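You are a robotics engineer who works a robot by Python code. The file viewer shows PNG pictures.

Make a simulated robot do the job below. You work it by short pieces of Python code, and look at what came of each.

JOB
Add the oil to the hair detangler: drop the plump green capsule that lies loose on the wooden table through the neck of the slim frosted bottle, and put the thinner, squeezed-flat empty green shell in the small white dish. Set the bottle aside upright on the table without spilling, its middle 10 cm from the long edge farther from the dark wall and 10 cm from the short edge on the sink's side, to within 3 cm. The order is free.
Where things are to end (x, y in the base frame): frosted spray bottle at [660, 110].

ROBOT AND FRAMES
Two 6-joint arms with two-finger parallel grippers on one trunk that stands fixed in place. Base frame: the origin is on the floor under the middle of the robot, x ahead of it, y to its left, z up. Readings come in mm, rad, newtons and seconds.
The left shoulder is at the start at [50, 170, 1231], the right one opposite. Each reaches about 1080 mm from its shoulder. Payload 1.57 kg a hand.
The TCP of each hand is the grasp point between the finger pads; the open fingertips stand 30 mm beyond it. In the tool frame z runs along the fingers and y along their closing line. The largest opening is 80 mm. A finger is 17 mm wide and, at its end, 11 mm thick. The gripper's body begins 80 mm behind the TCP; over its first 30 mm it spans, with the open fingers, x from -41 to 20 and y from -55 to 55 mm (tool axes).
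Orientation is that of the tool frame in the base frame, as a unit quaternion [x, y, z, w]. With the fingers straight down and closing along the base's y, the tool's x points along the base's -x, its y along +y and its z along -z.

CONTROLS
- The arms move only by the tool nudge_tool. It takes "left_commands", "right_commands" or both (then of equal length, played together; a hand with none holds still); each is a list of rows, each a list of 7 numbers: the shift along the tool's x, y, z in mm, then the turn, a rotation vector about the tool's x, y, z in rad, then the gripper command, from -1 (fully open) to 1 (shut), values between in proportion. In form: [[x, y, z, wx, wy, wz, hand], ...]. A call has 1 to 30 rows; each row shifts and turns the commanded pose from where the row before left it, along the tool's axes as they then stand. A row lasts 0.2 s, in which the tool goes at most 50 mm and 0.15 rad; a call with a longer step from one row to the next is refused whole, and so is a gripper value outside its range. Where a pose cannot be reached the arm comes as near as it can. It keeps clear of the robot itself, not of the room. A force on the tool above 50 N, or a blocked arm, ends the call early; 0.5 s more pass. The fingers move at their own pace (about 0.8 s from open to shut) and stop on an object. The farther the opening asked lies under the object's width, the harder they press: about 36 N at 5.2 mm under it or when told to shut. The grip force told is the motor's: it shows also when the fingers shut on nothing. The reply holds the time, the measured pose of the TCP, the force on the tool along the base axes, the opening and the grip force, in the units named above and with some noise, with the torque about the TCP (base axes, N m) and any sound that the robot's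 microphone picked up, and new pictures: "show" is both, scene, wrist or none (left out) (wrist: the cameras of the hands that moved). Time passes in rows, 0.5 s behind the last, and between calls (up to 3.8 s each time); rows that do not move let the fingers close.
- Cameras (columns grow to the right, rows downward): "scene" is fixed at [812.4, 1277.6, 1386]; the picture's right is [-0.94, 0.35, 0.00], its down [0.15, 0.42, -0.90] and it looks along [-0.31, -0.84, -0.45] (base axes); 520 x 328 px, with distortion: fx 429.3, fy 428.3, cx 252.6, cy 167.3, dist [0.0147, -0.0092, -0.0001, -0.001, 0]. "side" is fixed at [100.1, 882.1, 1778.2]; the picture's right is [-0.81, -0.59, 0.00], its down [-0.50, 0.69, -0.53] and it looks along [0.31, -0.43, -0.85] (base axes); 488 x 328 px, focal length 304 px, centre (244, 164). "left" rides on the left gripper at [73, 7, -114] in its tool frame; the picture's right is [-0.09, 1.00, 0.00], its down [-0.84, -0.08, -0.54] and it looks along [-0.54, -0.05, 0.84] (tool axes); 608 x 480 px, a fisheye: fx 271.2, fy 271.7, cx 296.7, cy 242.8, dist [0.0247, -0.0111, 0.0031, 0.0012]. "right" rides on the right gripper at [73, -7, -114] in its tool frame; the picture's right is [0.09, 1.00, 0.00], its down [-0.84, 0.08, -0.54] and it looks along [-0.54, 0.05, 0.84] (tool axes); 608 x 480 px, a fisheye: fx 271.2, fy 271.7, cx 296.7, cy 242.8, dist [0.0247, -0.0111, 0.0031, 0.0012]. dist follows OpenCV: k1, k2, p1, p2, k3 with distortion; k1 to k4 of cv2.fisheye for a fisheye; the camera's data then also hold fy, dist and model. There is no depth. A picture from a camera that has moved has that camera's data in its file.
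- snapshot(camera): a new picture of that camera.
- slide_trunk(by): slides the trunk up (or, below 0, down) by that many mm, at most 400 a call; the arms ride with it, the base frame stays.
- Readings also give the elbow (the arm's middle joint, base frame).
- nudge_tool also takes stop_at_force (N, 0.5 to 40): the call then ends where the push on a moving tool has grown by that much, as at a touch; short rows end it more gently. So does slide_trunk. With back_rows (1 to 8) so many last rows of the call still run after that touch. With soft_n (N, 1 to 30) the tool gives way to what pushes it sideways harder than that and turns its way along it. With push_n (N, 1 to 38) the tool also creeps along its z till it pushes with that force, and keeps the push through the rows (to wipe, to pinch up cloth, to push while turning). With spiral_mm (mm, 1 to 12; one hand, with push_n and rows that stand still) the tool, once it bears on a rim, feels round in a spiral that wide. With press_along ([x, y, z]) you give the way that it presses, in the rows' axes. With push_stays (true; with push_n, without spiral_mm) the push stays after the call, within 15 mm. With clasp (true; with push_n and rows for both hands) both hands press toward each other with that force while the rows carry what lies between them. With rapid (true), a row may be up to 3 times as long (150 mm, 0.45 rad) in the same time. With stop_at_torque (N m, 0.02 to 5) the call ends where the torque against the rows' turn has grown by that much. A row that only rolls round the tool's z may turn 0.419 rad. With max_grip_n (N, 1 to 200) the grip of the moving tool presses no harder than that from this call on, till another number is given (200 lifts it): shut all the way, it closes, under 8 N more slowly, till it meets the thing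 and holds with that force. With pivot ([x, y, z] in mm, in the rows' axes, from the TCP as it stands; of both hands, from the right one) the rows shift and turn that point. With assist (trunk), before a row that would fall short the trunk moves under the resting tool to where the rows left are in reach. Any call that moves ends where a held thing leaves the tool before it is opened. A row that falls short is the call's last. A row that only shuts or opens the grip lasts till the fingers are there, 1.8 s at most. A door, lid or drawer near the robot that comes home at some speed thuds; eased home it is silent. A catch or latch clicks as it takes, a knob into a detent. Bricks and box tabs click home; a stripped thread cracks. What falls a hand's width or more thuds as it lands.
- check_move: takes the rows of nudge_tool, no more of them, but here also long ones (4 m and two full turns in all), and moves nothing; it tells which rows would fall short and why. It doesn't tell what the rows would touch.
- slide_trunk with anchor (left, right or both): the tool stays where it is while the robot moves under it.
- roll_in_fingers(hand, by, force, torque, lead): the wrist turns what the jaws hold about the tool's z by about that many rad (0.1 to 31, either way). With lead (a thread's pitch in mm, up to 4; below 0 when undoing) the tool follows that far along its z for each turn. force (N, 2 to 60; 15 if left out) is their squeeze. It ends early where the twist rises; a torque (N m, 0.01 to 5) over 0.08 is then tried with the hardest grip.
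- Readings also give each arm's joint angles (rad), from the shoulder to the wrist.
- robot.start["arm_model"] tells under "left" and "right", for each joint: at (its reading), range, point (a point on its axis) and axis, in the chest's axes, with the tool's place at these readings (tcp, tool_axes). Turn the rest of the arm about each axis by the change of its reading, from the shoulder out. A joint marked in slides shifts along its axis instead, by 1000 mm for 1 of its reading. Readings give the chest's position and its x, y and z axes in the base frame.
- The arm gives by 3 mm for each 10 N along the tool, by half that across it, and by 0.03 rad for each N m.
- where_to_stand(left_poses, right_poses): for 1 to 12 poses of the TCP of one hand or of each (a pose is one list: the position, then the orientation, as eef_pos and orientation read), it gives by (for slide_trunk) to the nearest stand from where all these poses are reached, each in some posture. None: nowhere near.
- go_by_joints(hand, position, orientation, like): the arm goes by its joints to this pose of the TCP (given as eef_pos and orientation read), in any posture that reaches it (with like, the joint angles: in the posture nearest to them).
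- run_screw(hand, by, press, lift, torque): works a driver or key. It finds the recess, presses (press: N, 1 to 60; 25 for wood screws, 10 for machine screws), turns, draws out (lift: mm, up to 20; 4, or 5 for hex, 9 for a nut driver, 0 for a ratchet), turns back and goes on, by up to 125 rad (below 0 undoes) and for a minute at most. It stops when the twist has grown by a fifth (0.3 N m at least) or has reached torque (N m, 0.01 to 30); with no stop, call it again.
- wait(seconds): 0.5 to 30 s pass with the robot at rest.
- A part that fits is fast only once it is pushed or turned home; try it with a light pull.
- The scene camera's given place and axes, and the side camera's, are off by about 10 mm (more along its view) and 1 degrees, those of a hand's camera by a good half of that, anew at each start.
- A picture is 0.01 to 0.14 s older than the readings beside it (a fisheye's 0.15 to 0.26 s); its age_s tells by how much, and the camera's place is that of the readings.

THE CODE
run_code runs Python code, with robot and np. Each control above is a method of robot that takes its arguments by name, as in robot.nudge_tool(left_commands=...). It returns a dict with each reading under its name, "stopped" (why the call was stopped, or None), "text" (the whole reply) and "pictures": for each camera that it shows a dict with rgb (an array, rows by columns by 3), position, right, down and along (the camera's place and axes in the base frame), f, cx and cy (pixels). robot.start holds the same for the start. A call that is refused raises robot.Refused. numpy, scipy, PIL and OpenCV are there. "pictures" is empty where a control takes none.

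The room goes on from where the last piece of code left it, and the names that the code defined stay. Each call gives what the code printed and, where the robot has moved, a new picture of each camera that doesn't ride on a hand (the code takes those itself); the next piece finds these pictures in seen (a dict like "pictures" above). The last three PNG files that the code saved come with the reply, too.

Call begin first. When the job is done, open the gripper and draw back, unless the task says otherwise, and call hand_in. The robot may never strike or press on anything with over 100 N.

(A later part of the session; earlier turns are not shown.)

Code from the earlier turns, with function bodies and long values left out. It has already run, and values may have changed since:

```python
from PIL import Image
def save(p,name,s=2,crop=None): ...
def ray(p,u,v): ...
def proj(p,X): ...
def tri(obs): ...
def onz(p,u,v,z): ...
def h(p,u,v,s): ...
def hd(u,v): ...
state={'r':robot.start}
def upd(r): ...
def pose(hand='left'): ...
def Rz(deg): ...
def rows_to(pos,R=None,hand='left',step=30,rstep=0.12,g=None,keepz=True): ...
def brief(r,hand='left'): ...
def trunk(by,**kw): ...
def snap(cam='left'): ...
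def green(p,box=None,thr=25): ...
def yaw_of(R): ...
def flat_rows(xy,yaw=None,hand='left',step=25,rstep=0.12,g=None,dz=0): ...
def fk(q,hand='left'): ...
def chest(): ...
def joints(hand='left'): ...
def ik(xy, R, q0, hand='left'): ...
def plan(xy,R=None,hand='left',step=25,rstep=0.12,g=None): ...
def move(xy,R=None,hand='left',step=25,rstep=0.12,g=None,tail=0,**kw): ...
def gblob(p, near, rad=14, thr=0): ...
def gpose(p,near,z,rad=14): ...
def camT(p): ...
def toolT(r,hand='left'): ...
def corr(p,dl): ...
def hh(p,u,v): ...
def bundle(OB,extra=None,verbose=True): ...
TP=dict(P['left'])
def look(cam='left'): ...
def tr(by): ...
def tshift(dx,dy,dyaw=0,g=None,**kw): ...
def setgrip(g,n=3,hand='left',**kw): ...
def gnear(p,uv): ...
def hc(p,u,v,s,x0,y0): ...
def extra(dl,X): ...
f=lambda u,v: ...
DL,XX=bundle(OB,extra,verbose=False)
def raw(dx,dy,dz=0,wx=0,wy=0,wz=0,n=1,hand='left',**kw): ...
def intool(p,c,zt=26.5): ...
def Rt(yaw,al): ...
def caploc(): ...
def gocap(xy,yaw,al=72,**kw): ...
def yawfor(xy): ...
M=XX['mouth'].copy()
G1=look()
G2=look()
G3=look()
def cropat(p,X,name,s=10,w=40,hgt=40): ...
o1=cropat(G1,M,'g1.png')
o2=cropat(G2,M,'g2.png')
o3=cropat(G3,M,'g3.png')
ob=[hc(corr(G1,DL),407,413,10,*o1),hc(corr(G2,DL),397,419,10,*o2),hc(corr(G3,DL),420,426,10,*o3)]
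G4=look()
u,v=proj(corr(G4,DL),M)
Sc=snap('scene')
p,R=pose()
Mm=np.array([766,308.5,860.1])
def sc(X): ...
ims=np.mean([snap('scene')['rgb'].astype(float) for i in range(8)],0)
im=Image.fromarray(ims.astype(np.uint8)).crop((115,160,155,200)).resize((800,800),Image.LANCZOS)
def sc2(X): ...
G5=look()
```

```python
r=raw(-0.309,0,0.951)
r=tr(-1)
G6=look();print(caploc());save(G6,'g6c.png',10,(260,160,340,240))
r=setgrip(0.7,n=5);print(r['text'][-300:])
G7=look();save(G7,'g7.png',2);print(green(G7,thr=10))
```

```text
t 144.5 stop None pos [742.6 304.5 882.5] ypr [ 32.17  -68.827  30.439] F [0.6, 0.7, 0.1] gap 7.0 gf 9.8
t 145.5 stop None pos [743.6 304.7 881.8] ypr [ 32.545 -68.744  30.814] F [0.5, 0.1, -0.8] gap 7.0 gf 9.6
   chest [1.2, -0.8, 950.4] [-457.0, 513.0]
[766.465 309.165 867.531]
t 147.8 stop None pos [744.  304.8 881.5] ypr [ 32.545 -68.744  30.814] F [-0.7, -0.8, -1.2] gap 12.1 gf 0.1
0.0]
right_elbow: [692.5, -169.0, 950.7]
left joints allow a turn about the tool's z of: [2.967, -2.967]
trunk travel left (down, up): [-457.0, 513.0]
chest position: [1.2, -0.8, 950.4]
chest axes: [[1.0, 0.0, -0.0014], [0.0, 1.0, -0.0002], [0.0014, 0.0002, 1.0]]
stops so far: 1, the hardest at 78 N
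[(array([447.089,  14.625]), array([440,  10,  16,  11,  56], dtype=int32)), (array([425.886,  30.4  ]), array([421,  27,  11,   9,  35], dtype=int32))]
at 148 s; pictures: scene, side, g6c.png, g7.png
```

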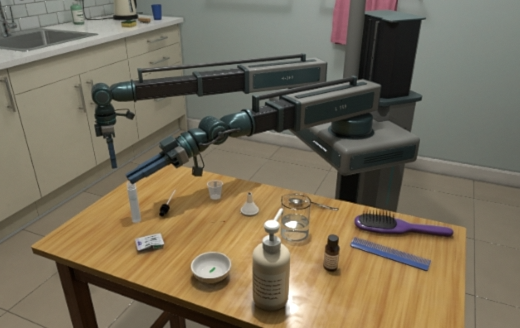

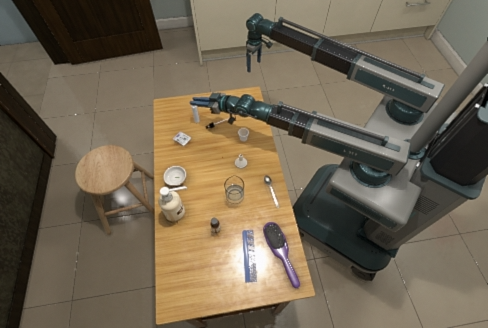

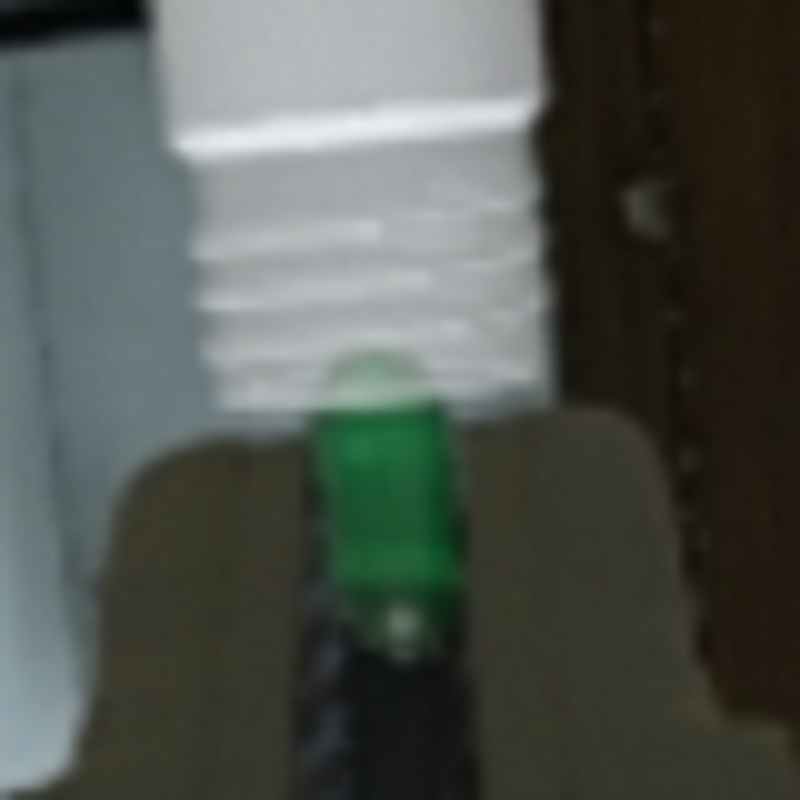

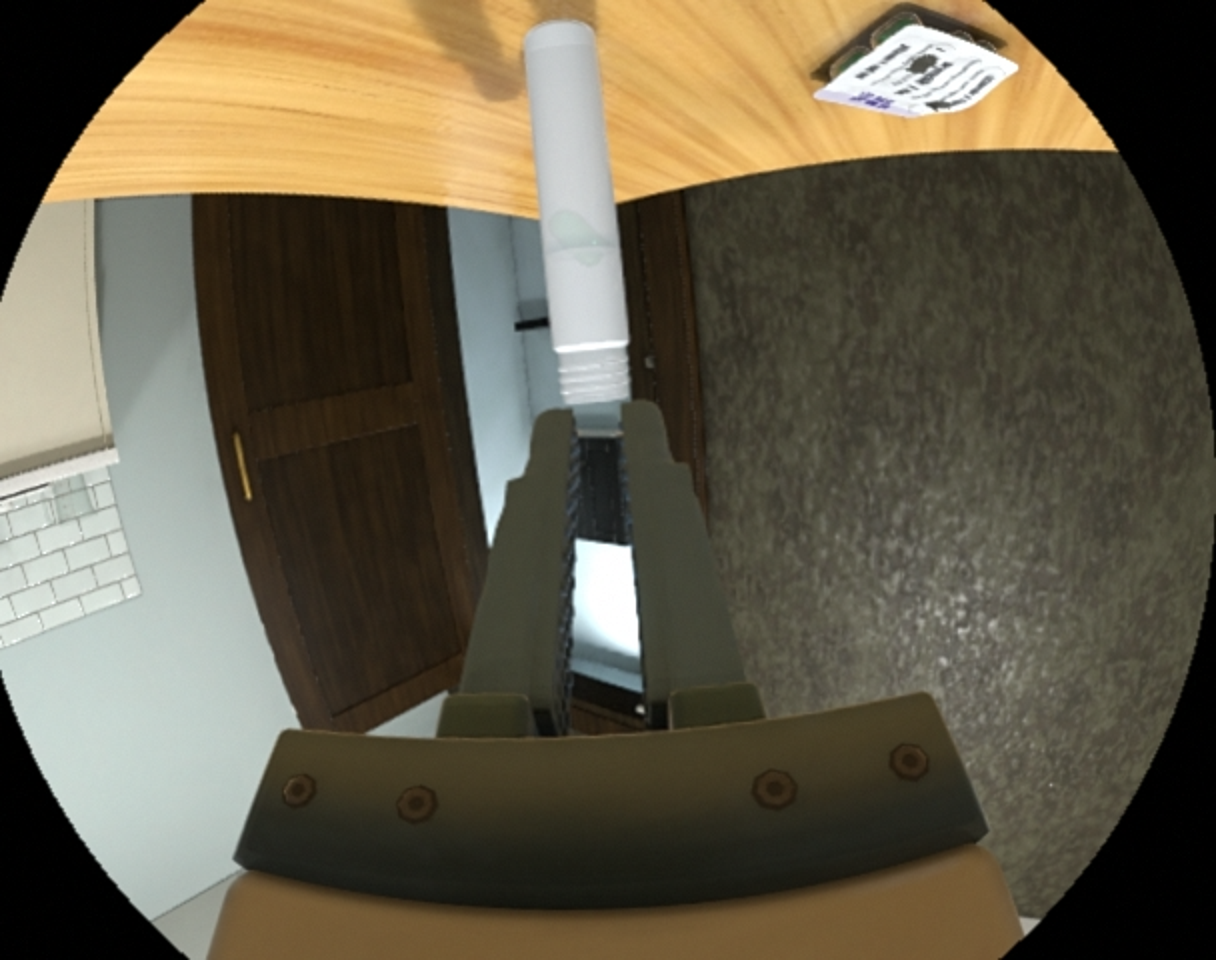

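```python
r=tr(230)
r=move([766,308.5],Rz(11),rstep=0.1,g=-0.15)
print(joints())
r=move([836,322],Rz(11))
r=tr(-80)
H1=look();save(H1,'h1.png',2)
o=cropat(H1,Mm,'h1c.png')
```

```text
t 152.1 stop None pos [ 745.1  304.2 1111.1] ypr [ 32.545 -68.744  30.814] F [-0.7, -0.9, 0.3] gap 12.1 gf 0.0
   chest [2.6, 0.1, 1181.0] [-687.0, 283.0]
t 155.2 stop None pos [763.6 307.4 959. ] ypr [11.022  0.228 -0.022] F [-0.6, -0.7, 0.1] gap 46.0 gf 0.1
[ 0.19   0.     0.15   0.176 -0.002 -1.571  0.003]
t 156.2 stop None pos [838.1 321.6 959. ] ypr [11.136  0.239  0.092] F [-0.5, 0.2, 0.3] gap 46.0 gf 0.2
t 158.1 stop None pos [837.6 322.3 879.6] ypr [11.022  0.125  0.103] F [0.4, -0.7, -0.2] gap 46.0 gf 0.1
   chest [1.1, 0.8, 1101.1] [-607.0, 363.0]
h1c.png origin 244 48 pred 411.30334976296876 410.508019013764
at 159 s; pictures: scene, side, h1.png, h1c.png
```

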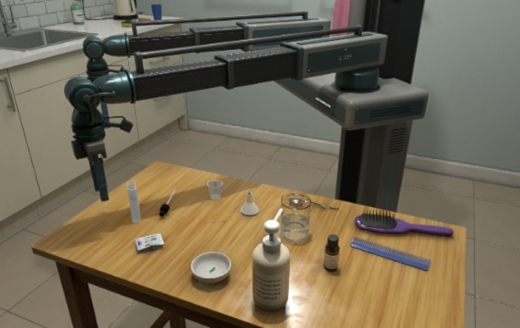

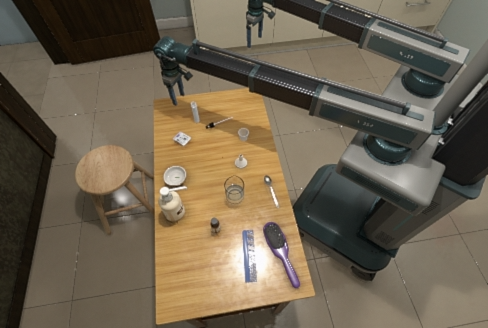

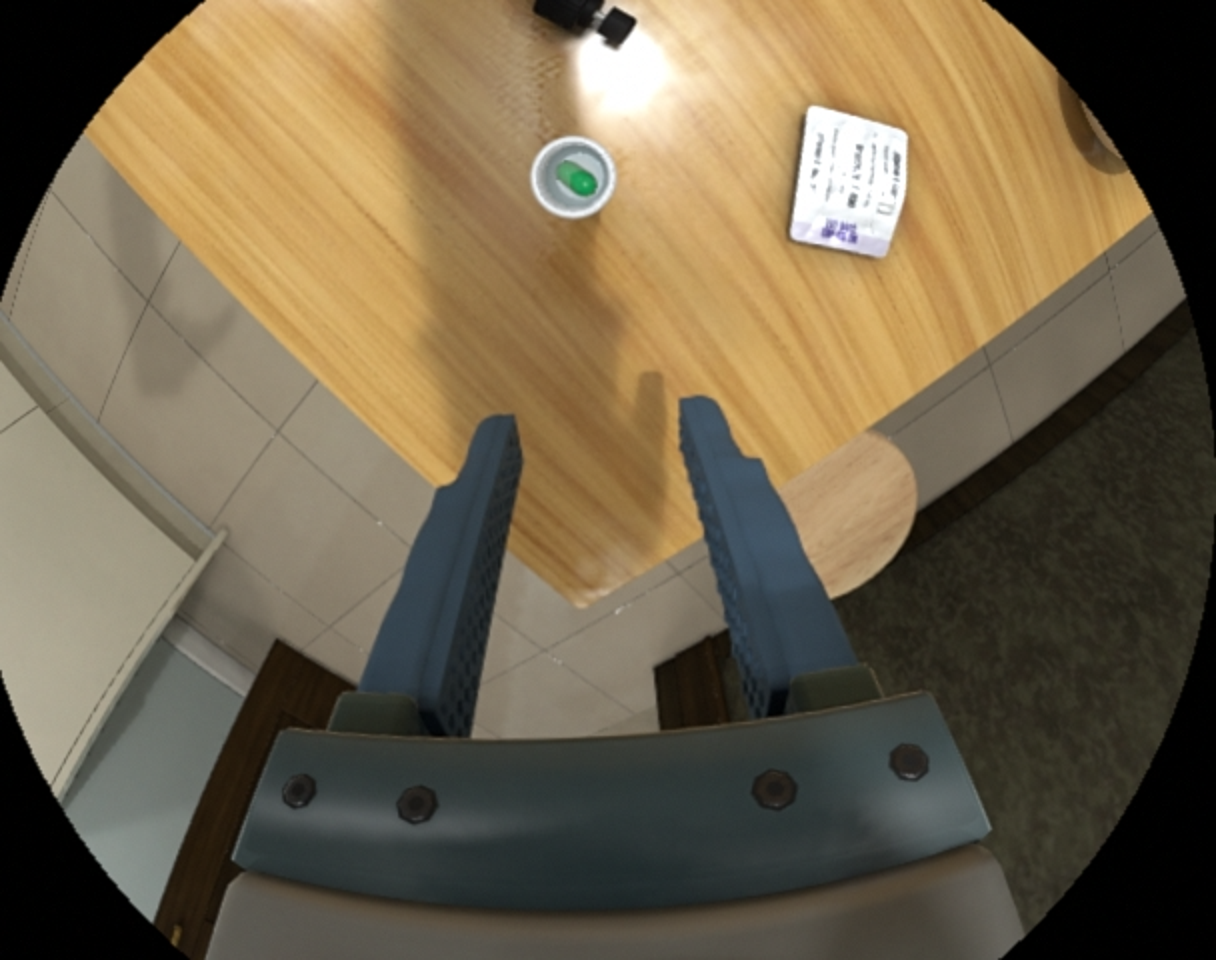

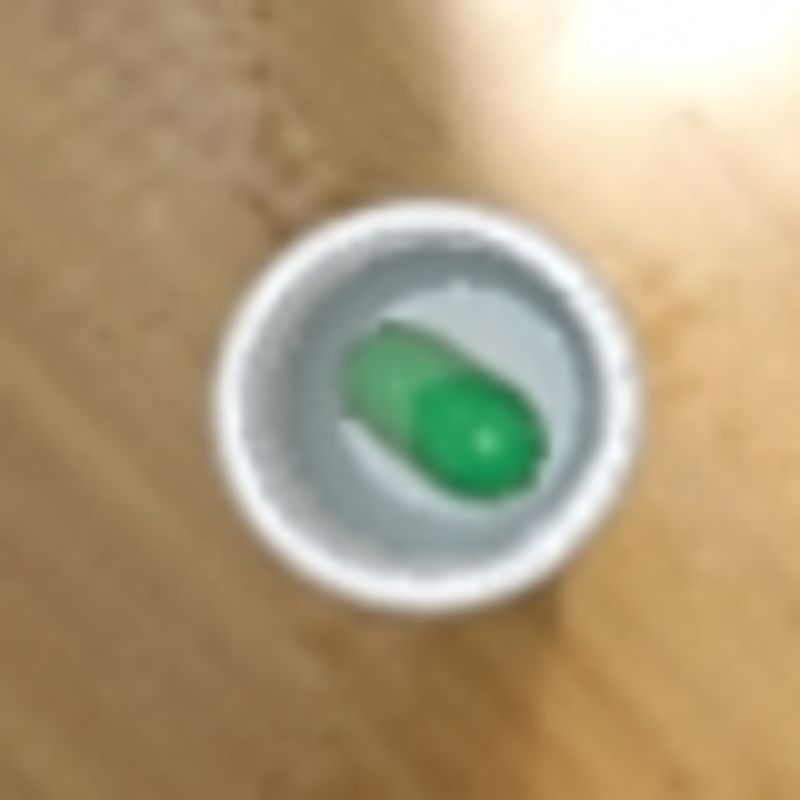

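```python
print(onz(*hc(corr(H1,DL),427,405,10,*o),860.1))
r=tr(40)
r=move([765.8,308.8],Rz(11),tail=2)
r=tr(-25)
H2=look();brief(state['r'])
save(H2,'h2c.png',6,(235,150,365,270))
for z in (30,35):
  print([np.round((proj(corr(TP,DL),[0,y,z])-[235,150]+.5)*6) for y in (-10,0,10)])
```

```text
[765.689 309.184 860.1  ]
t 160.3 stop None pos [836.8 322.  919.2] ypr [11.022  0.125  0.103] F [-0.1, -0.4, 0.6] gap 46.0 gf 0.0
   chest [2.8, -0.8, 1141.0] [-647.0, 323.0]
t 161.4 stop None pos [765.7 309.6 918.8] ypr [11.137  0.195 -0.364] F [0.3, -0.5, 0.3] gap 46.0 gf 0.0
t 162.8 stop None pos [767.1 309.4 895.2] ypr [11.137  0.309 -0.376] F [0.0, -0.1, 0.5] gap 46.0 gf 0.1
   chest [1.4, -0.4, 1117.1] [-622.0, 348.0]
t 163.3 stop None pos [767.1 309.4 895.2] ypr [11.023  0.309 -0.375] F [-1.0, 0.0, -0.4] gap 46.0 gf 0.1
[array([288., 407.]), array([388., 397.]), array([489., 388.])]
[array([291., 384.]), array([388., 375.]), array([486., 366.])]
at 163 s; pictures: scene, side, h2c.png
```

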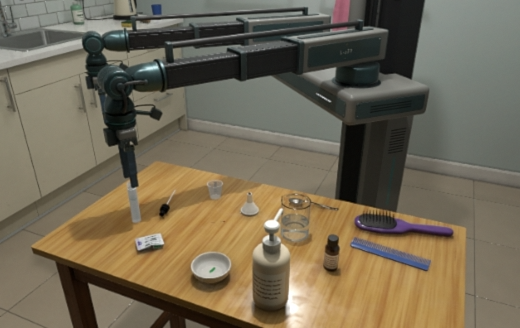

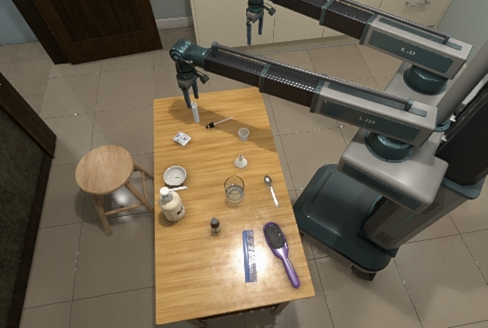

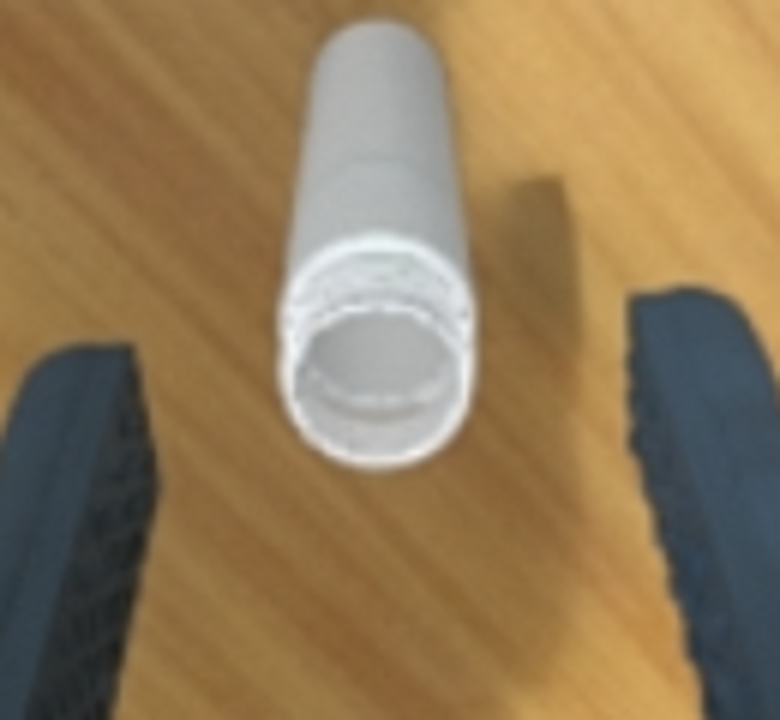

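```python
r=raw(-0.8,-1.0)
r=tr(-57)
r=setgrip(0.3,n=3)
H3=look();save(H3,'h3c.png',5,(220,150,380,330))
```

```text
t 164.1 stop None pos [768.4 307.9 895.2] ypr [11.137  0.309 -0.376] F [0.6, 0.4, 0.5] gap 46.0 gf 0.1
t 165.9 stop None pos [768.1 309.5 838.8] ypr [11.137  0.309 -0.376] F [-0.1, 0.6, -0.2] gap 46.0 gf 0.0
   chest [1.6, -0.0, 1059.8] [-565.0, 405.0]
t 167.1 stop None pos [768.  309.3 838.8] ypr [11.135 -0.159 -0.445] F [0.9, 0.5, 0.0] gap 27.9 gf 0.1
at 168 s; pictures: scene, side, h3c.png
```

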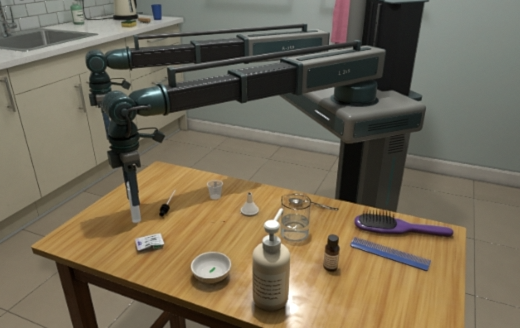

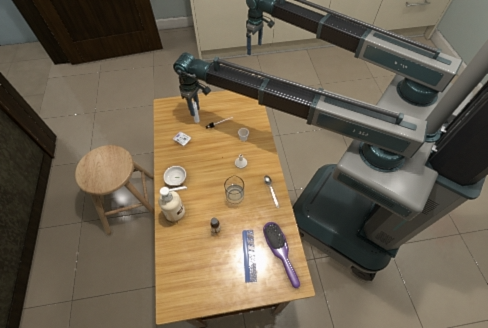

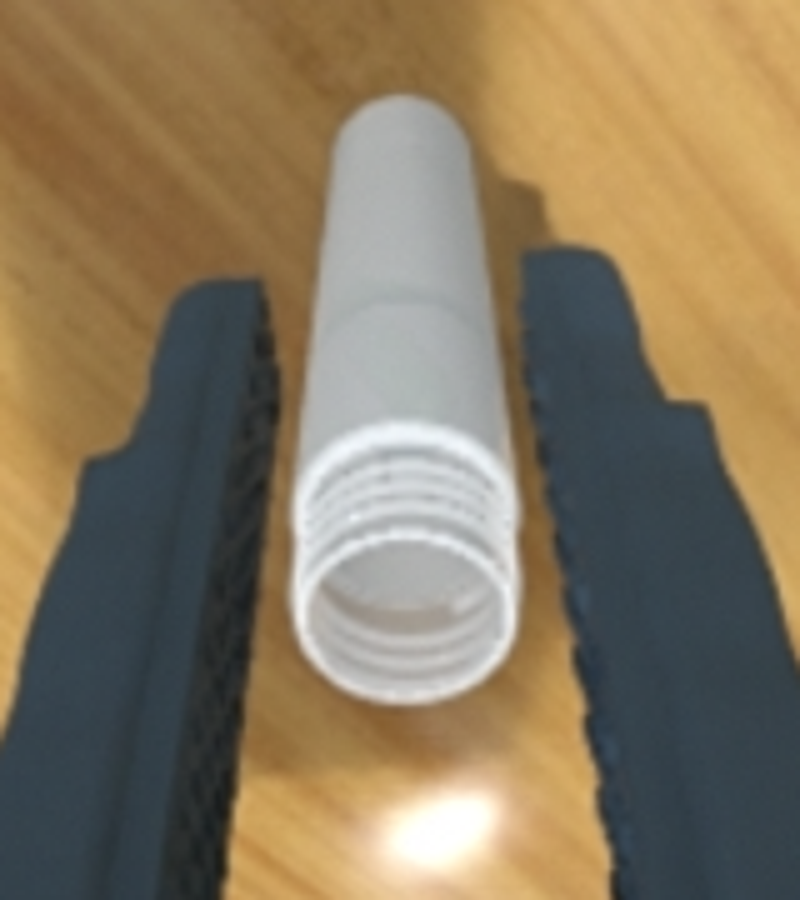

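```python
print(intool(H3,hc(H3,405,615,5,220,150)[1:],zt=838.8-860.1))
r=setgrip(0.48,n=6)
r=upd(robot.wait(seconds=0.5));brief(r)
H4=look();save(H4,'h4c.png',5,(220,150,380,330))
```

```text
[ -1.693   0.213 -21.3  ]
t 173.7 stop None pos [767.9 309.8 838.8] ypr [11.136 -0.044 -0.456] F [0.3, 0.8, 0.8] gap 21.2 gf 0.5
t 174.2 stop None pos [767.9 309.8 838.8] ypr [11.135 -0.159 -0.445] F [0.1, 0.7, 0.5] gap 21.2 gf 0.1
at 175 s; pictures: scene, side, h4c.png
```

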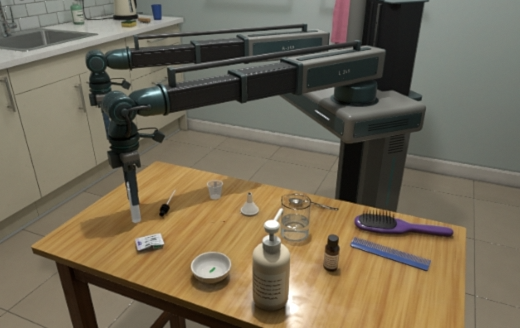

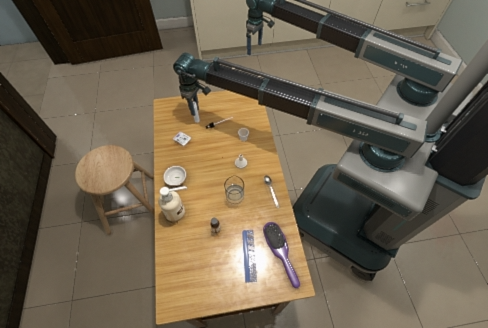

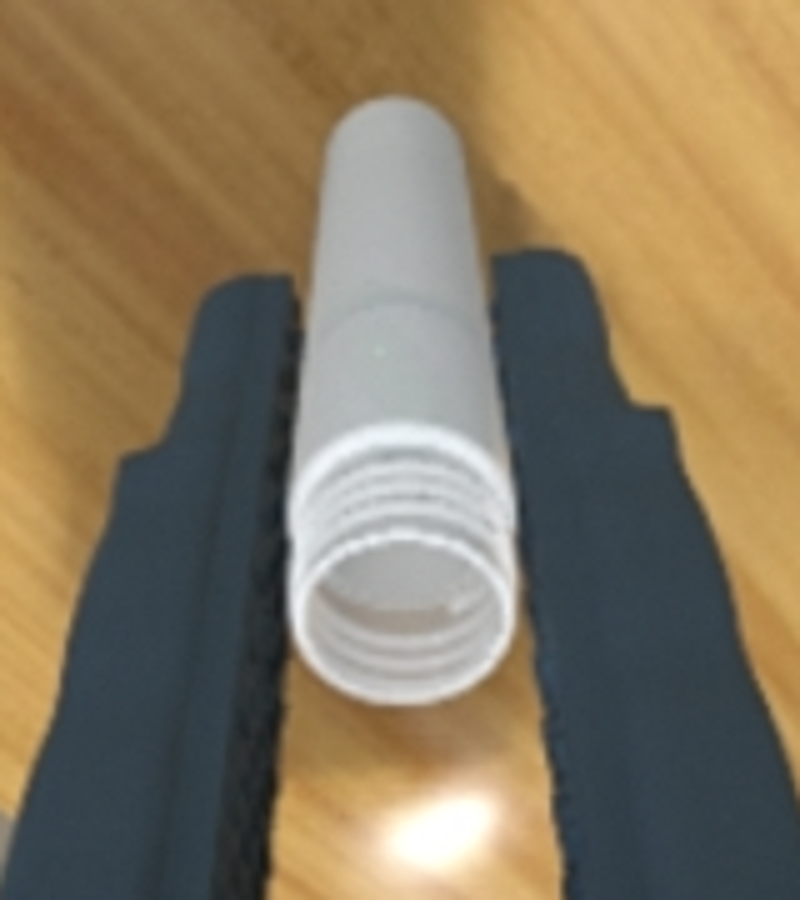

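```python
r=setgrip(0.525,n=8)
r=upd(robot.wait(seconds=0.5));brief(r);print(r['left_mean force'],r['trunk travel left (down, up)'])
H5=look();save(H5,'h5c.png',5,(220,150,380,330))
```

```text
t 176.9 stop None pos [768.4 309.1 838.8] ypr [11.136 -0.044 -0.456] F [-0.4, -0.2, 0.6] gap 21.0 gf 13.5
t 177.4 stop None pos [768.4 309.1 838.8] ypr [11.136 -0.044 -0.456] F [0.4, 0.1, -0.5] gap 21.0 gf 13.7
[-0.08, -0.12, 0.22] [-565.0, 405.0]
at 178 s; pictures: scene, side, h5c.png
```

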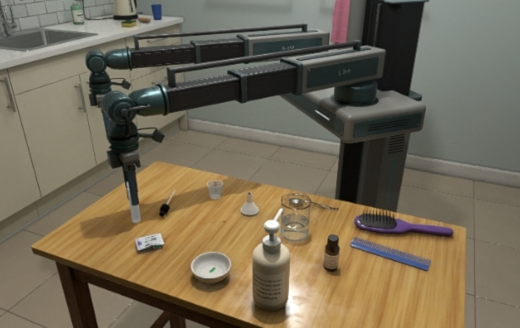

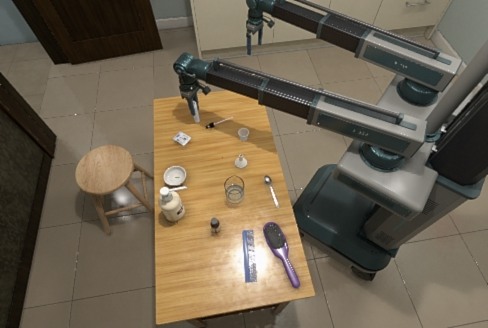

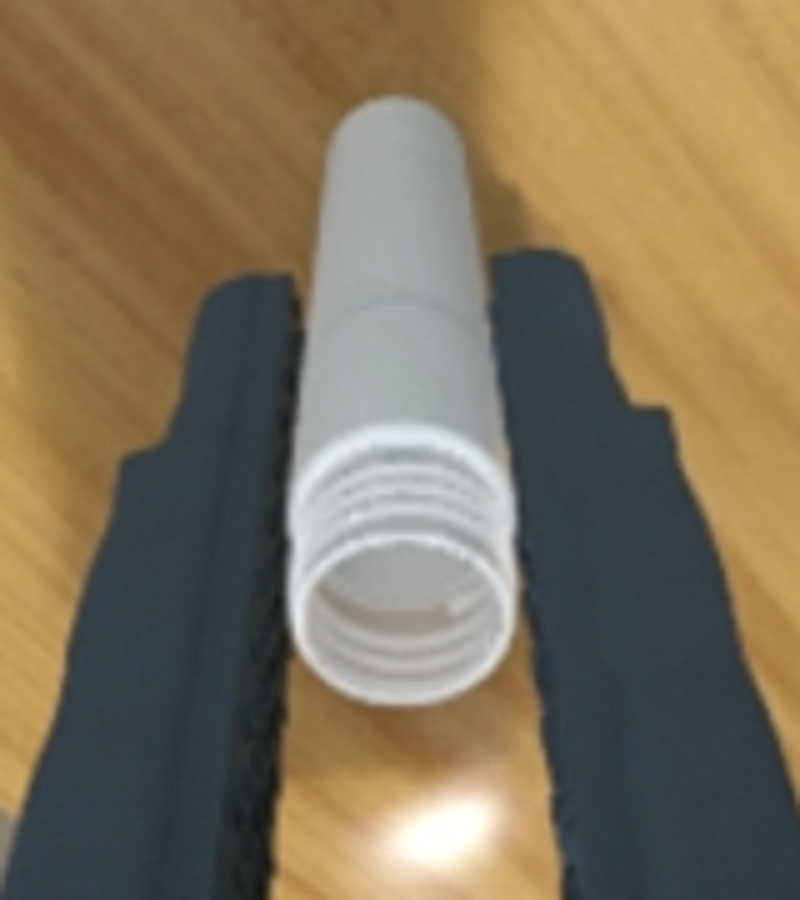

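```python
r=tr(10)
r=tr(25)
H6=look();save(H6,'h6c.png',5,(220,150,380,330))
r=move([659.5,112],Rz(11),step=9,tail=2)
H7=look();save(H7,'h7.png',2);print(joints())
```

```text
t 179.3 stop None pos [766.8 307.4 847.1] ypr [11.136 -0.044 -0.456] F [-0.4, 0.0, -0.4] gap 21.0 gf 13.4
   chest [2.3, -0.2, 1068.7] [-575.0, 395.0]
t 180.8 stop None pos [767.2 309.1 873.4] ypr [11.136 -0.044 -0.456] F [-0.5, 0.3, 0.1] gap 21.0 gf 12.9
   chest [2.1, -1.1, 1095.0] [-600.0, 370.0]
t 186.8 stop None pos [658.3 112.7 873.6] ypr [11.022 -0.114  0.011] F [0.1, 0.6, 0.2] gap 20.9 gf 13.2
[-0.094  0.     0.093  0.115  0.    -1.567  0.288]
at 187 s; pictures: scene, side, h6c.png, h7.png
```

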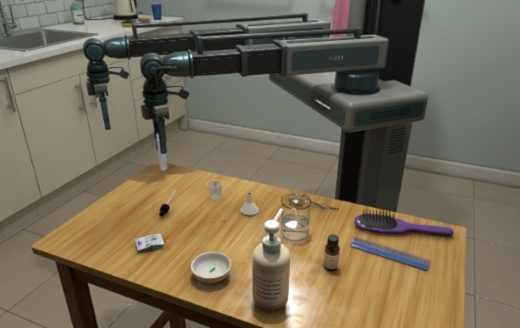

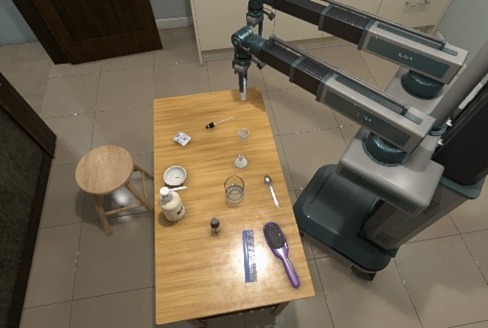

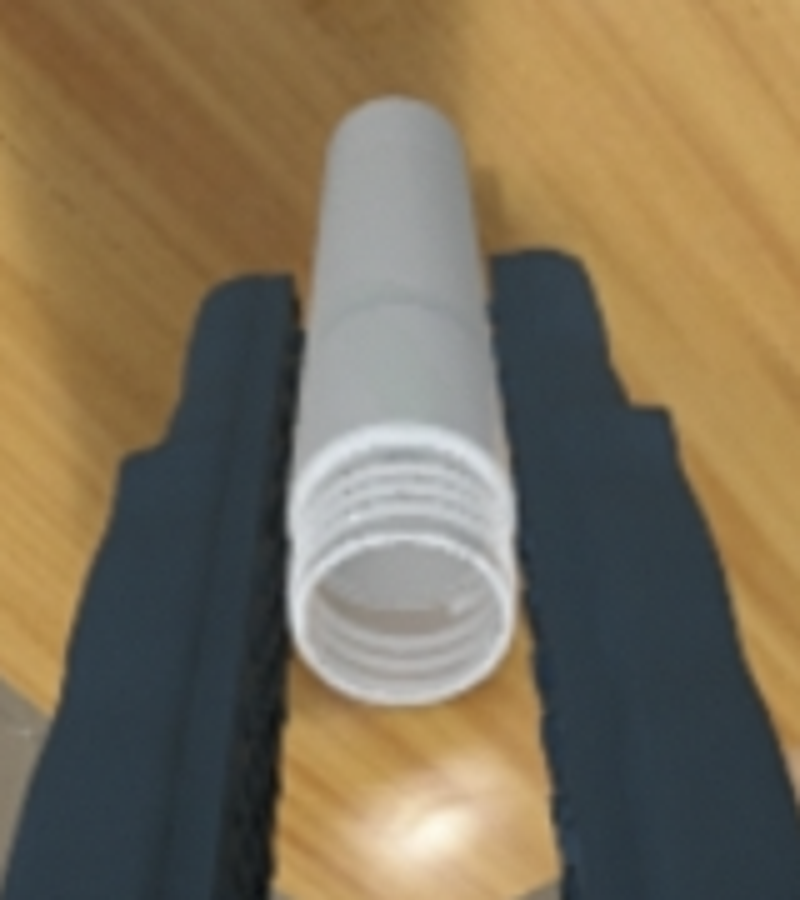

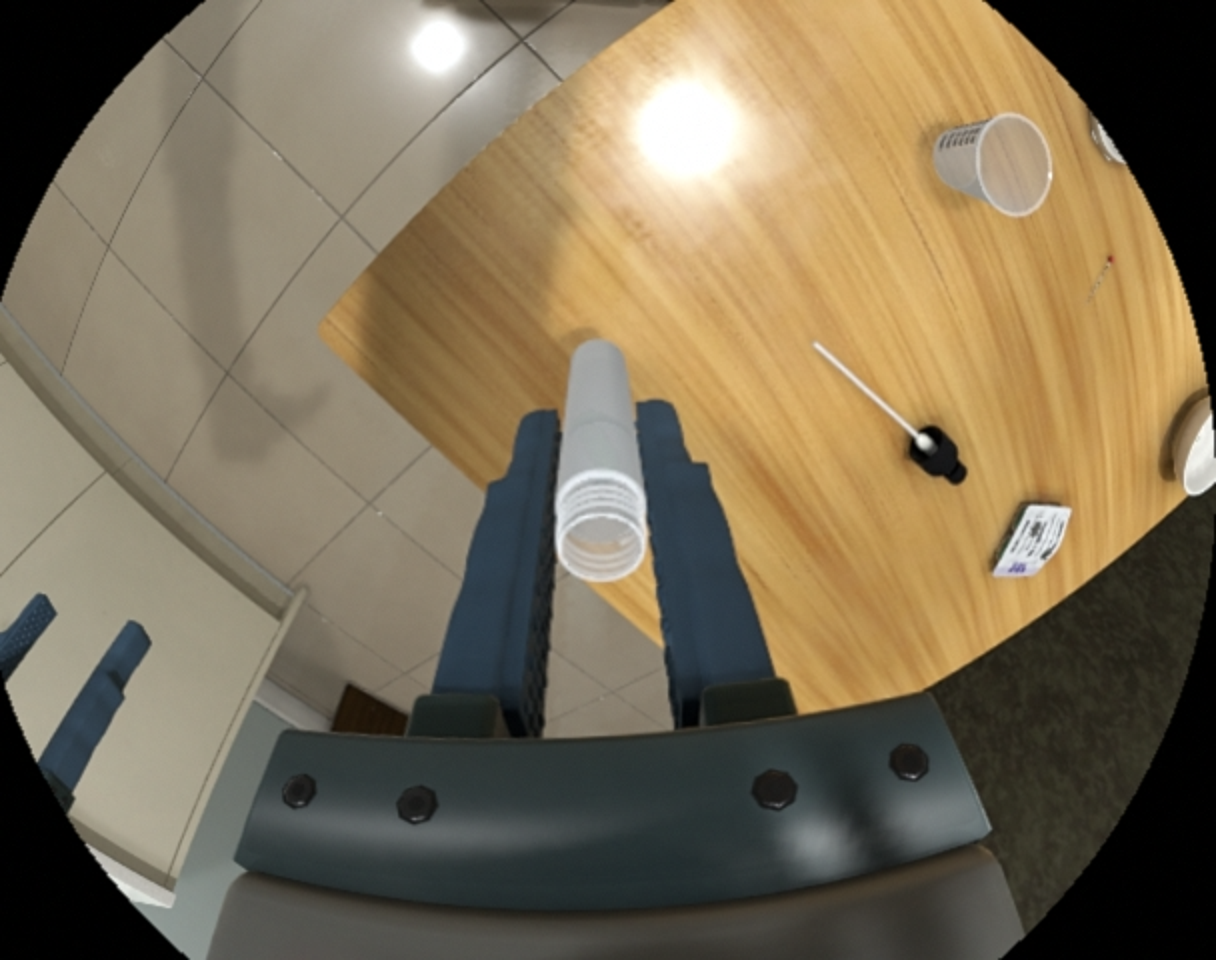

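```python
c=corr(H7,DL)
C0=onz(*hh(c,317,329),750.4);Lg=onz(*hh(c,640,22),750.4);Sh=onz(*hh(c,660,646),750.4)
def dist(P_,A,B):
    d=(B-A)[:2];d/=np.linalg.norm(d);v=P_[:2]-A[:2];return abs(d[0]*v[1]-d[1]*v[0])
b=pose()[0];print(C0,Lg,Sh,'to long',dist(b,C0,Lg),'to short',dist(b,C0,Sh))
r=tr(-31)
for i in range(8):
    r=tr(-0.8);fz=r['left_mean force'][2];print(fz)
    if fz>0.9: break
```

```text
[658.166 -24.24  750.4  ] [517.531 115.751 750.4  ] [858.38  170.675 750.4  ] to long 97.36011162992094 to short 98.10140957345484
t 188.9 stop None pos [659.5 112.8 841.3] ypr [11.022 -0.114  0.011] F [0.0, 1.6, 0.2] gap 20.9 gf 12.8
   chest [1.8, 1.0, 1064.1] [-569.0, 401.0]
t 189.9 stop None pos [658.9 112.5 842.2] ypr [11.022 -0.114  0.011] F [-0.3, -0.1, -0.1] gap 20.9 gf 13.3
   chest [1.8, 0.8, 1061.4] [-568.0, 402.0]
-0.18
t 190.9 stop None pos [660.1 113.6 841.1] ypr [11.022 -0.114  0.011] F [-0.4, 0.3, 0.0] gap 20.9 gf 13.0
   chest [1.8, 0.8, 1060.8] [-567.0, 403.0]
-0.69
t 192.1 stop None pos [658.2 112.  839.4] ypr [11.022 -0.114  0.011] F [-0.3, -0.1, -0.7] gap 20.9 gf 13.1
   chest [1.9, -1.2, 1061.4] [-566.0, 404.0]
-0.6
t 193.2 stop None pos [658.9 112.5 839.5] ypr [11.022 -0.114  0.011] F [-0.3, -0.7, -0.8] gap 20.9 gf 13.4
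   chest [1.5, 0.6, 1059.9] [-566.0, 404.0]
-0.42
t 194.2 stop None pos [658.9 112.9 838. ] ypr [11.022 -0.114  0.011] F [-0.2, 0.7, -0.2] gap 20.9 gf 13.8
   chest [1.6, -1.0, 1059.4] [-565.0, 405.0]
-0.49
t 195.5 stop None pos [659.6 110.8 837.7] ypr [11.022 -0.239 -0.092] F [0.4, -0.5, 3.4] gap 20.9 gf 12.7
   chest [1.3, -0.2, 1058.5] [-564.0, 406.0]
2.52
at 195 s; pictures: scene, side
```

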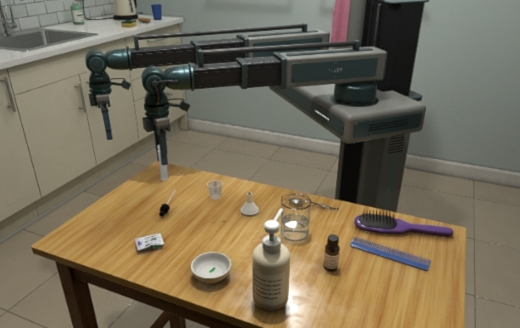

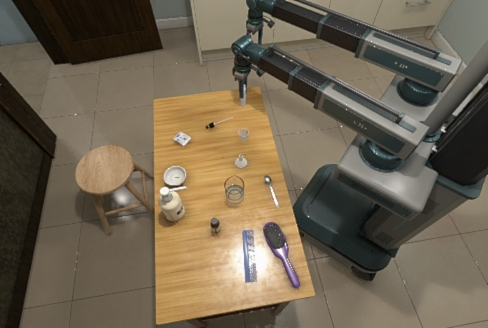

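```python
r=setgrip(0.38,n=5)
r=upd(robot.wait(seconds=1.0))
I1=look();save(I1,'i1c.png',5,(220,150,380,330))
r=setgrip(-0.3,n=4)
I2=look();save(I2,'i2c.png',5,(220,150,380,330))
```

```text
t 196.6 stop None pos [659.7 111.  837.6] ypr [11.136  0.353  0.081] F [0.1, -0.6, 0.0] gap 24.8 gf 0.0
t 199.5 stop None pos [659.1 112.1 837.2] ypr [11.136  0.353  0.081] F [-0.1, 0.4, -0.8] gap 51.5 gf 0.2
at 200 s; pictures: scene, side, i1c.png, i2c.png
```

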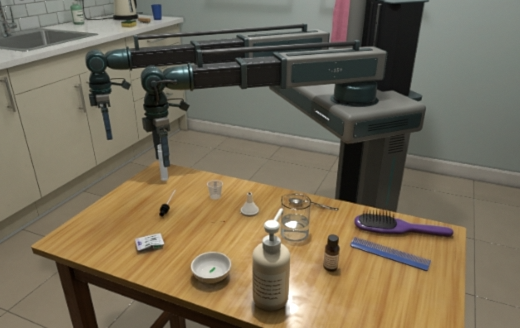

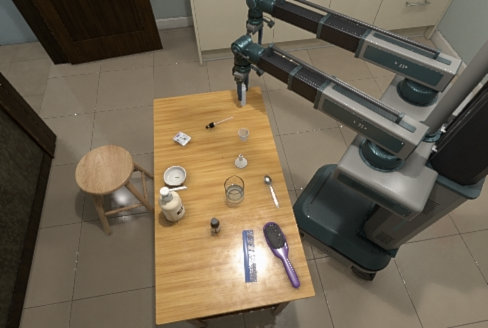

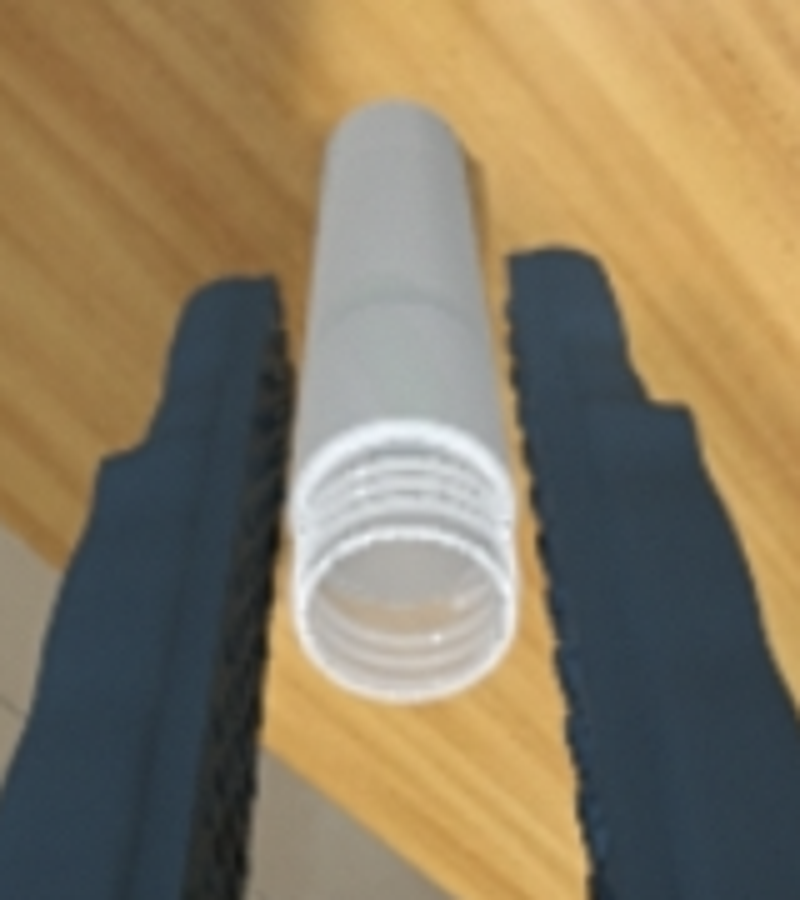

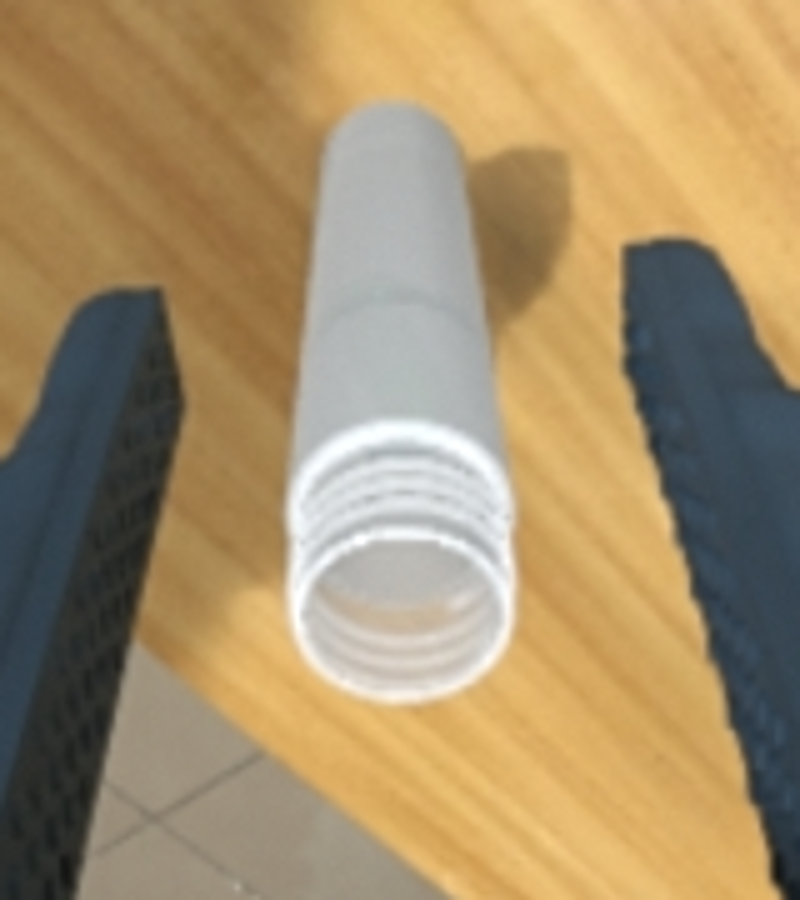

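```python
r=tr(115)
r=move([733,121],Rz(11),g=-1.0)
J1=look();save(J1,'j1.png',2)
o=cropat(J1,[660,112,860.1],'j1c.png')
r=tr(100)
r=move([640,330],Rz(15))
r=upd(robot.wait(seconds=2))
J2=look();save(J2,'j2.png',2)
```

```text
t 202.4 stop None pos [658.4 112.9 952.9] ypr [11.136  0.353  0.081] F [0.5, -0.4, 0.8] gap 51.5 gf 0.1
   chest [0.8, 0.1, 1173.6] [-679.0, 291.0]
t 203.7 stop None pos [733.4 120.4 951.7] ypr [11.136  0.228 -0.022] F [-0.4, -0.5, 0.8] gap 79.8 gf 0.1
j1c.png origin 255 45 pred 410.1642134344162 412.7589624522319
t 206.4 stop None pos [ 733.3  121.  1051.9] ypr [10.555  0.114 -0.011] F [0.8, 0.6, 0.0] gap 79.8 gf 0.0
   chest [1.9, -0.4, 1273.3] [-779.0, 191.0]
t 208.8 stop None pos [ 638.1  330.6 1051.8] ypr [15.06  -0.144 -0.212] F [-0.1, -0.5, 0.2] gap 79.8 gf 0.0
at 211 s; pictures: scene, side, j1.png, j1c.png, j2.png
```

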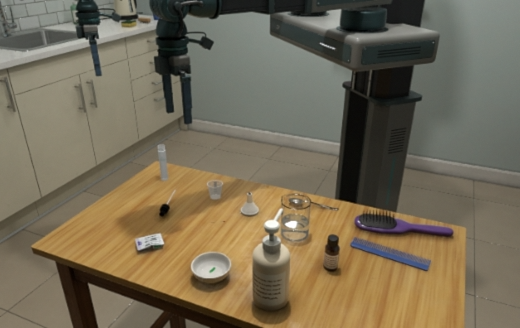

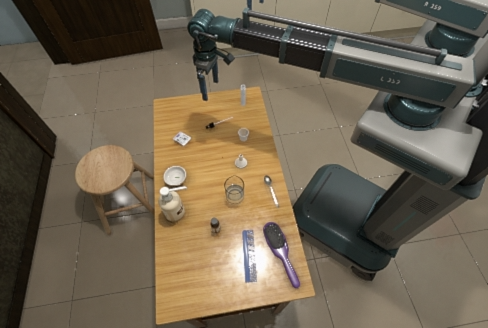

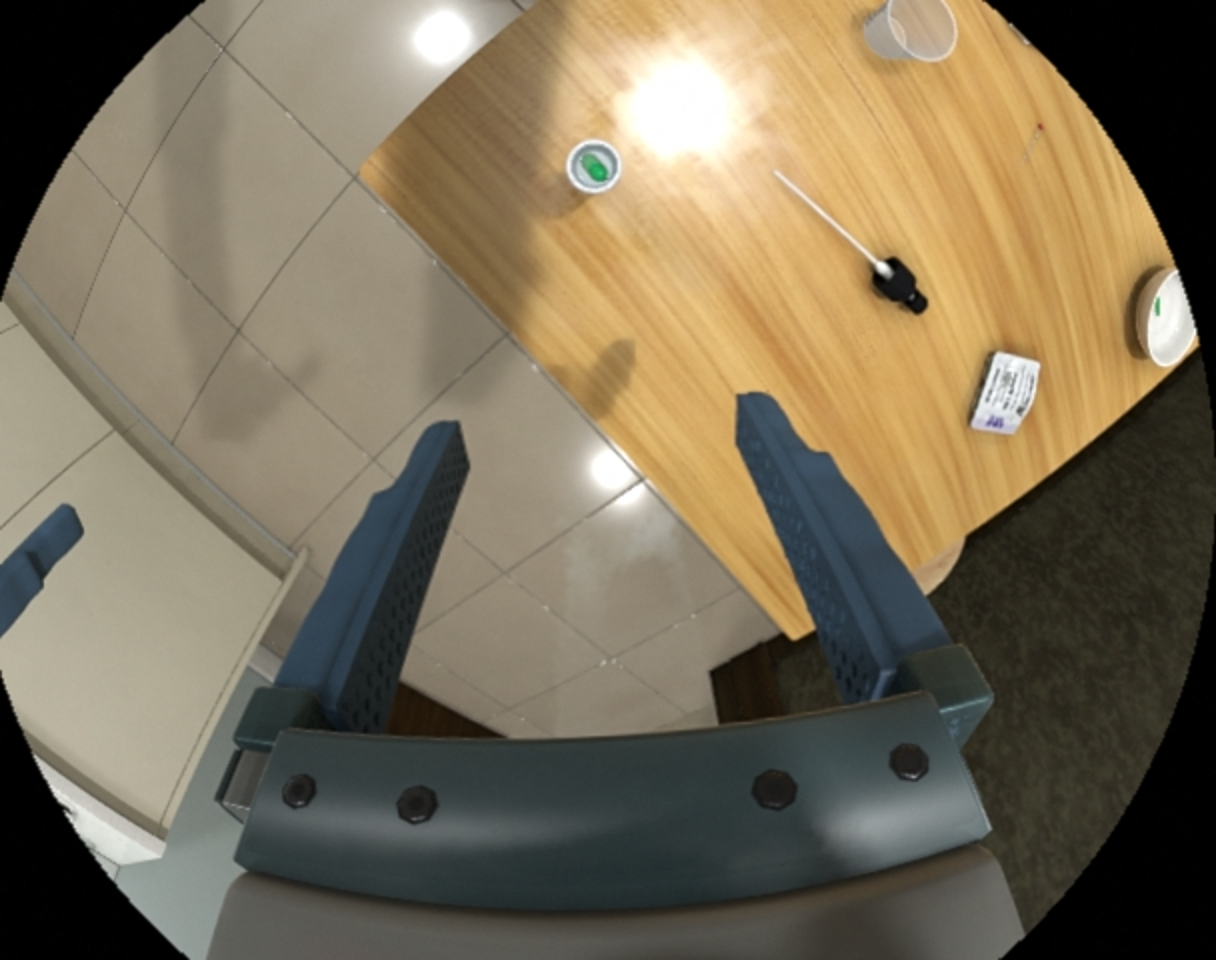

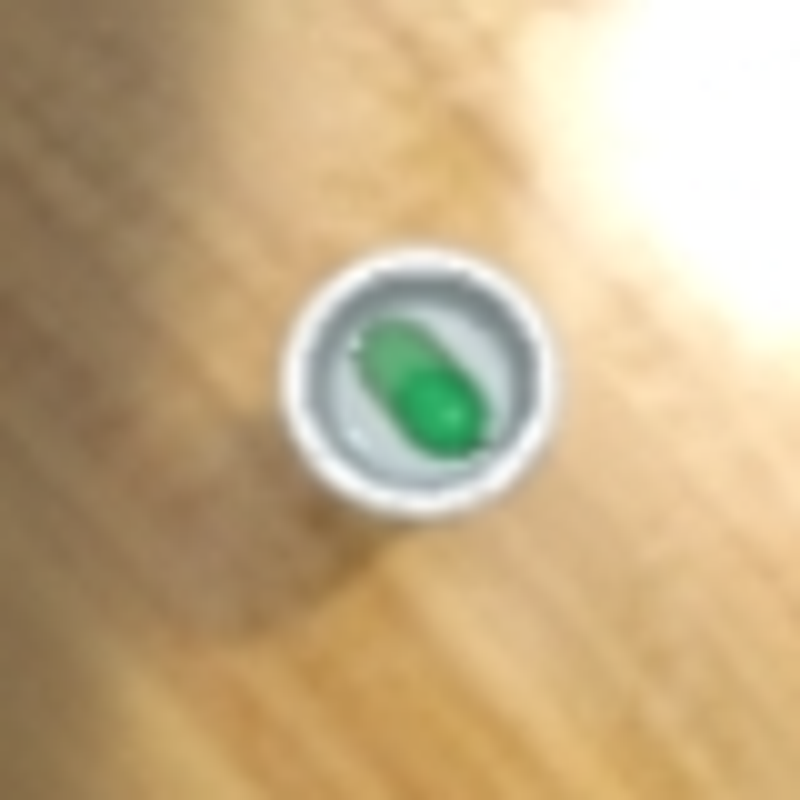

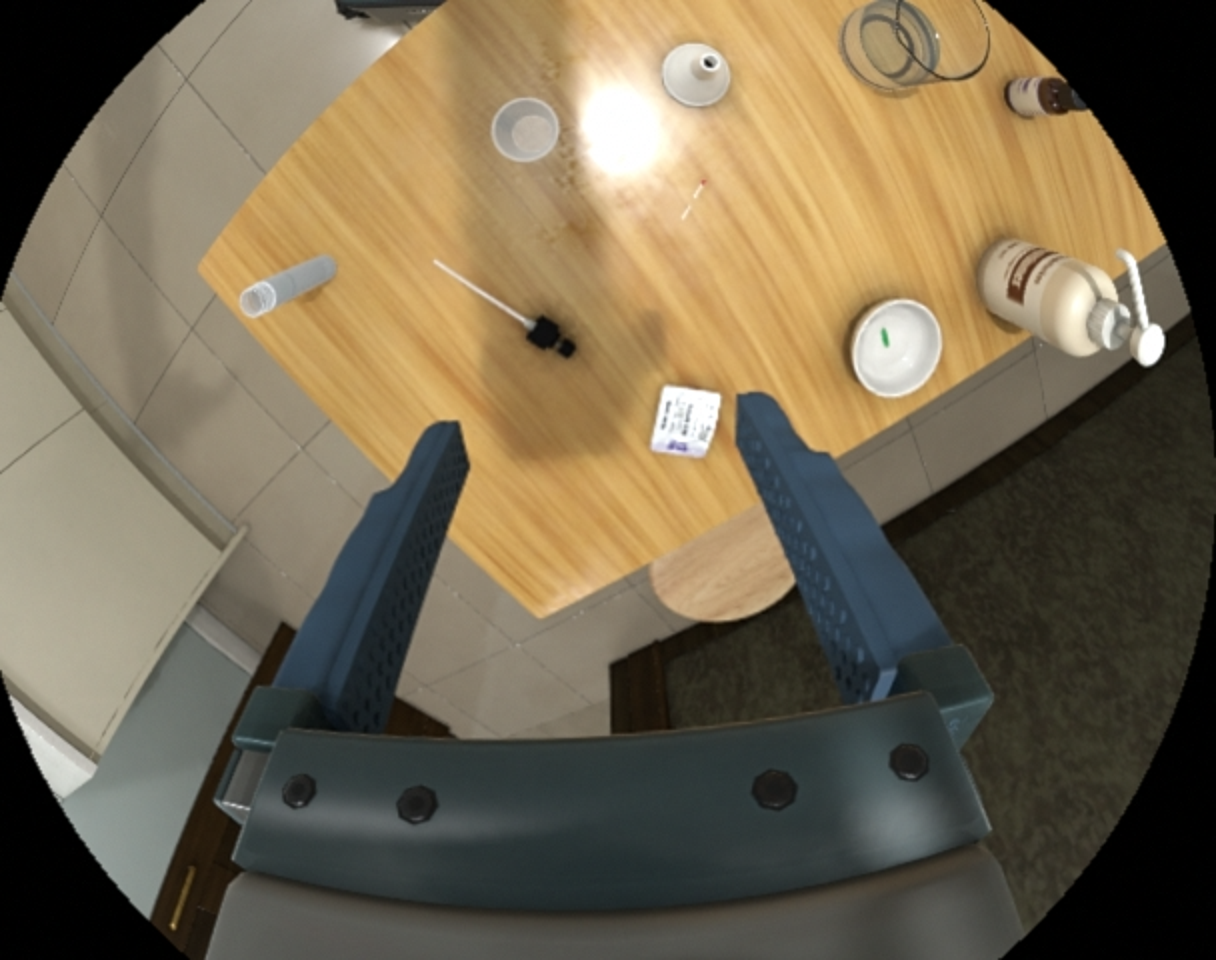

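Request:
hand_in()

```text
Handed in.
```

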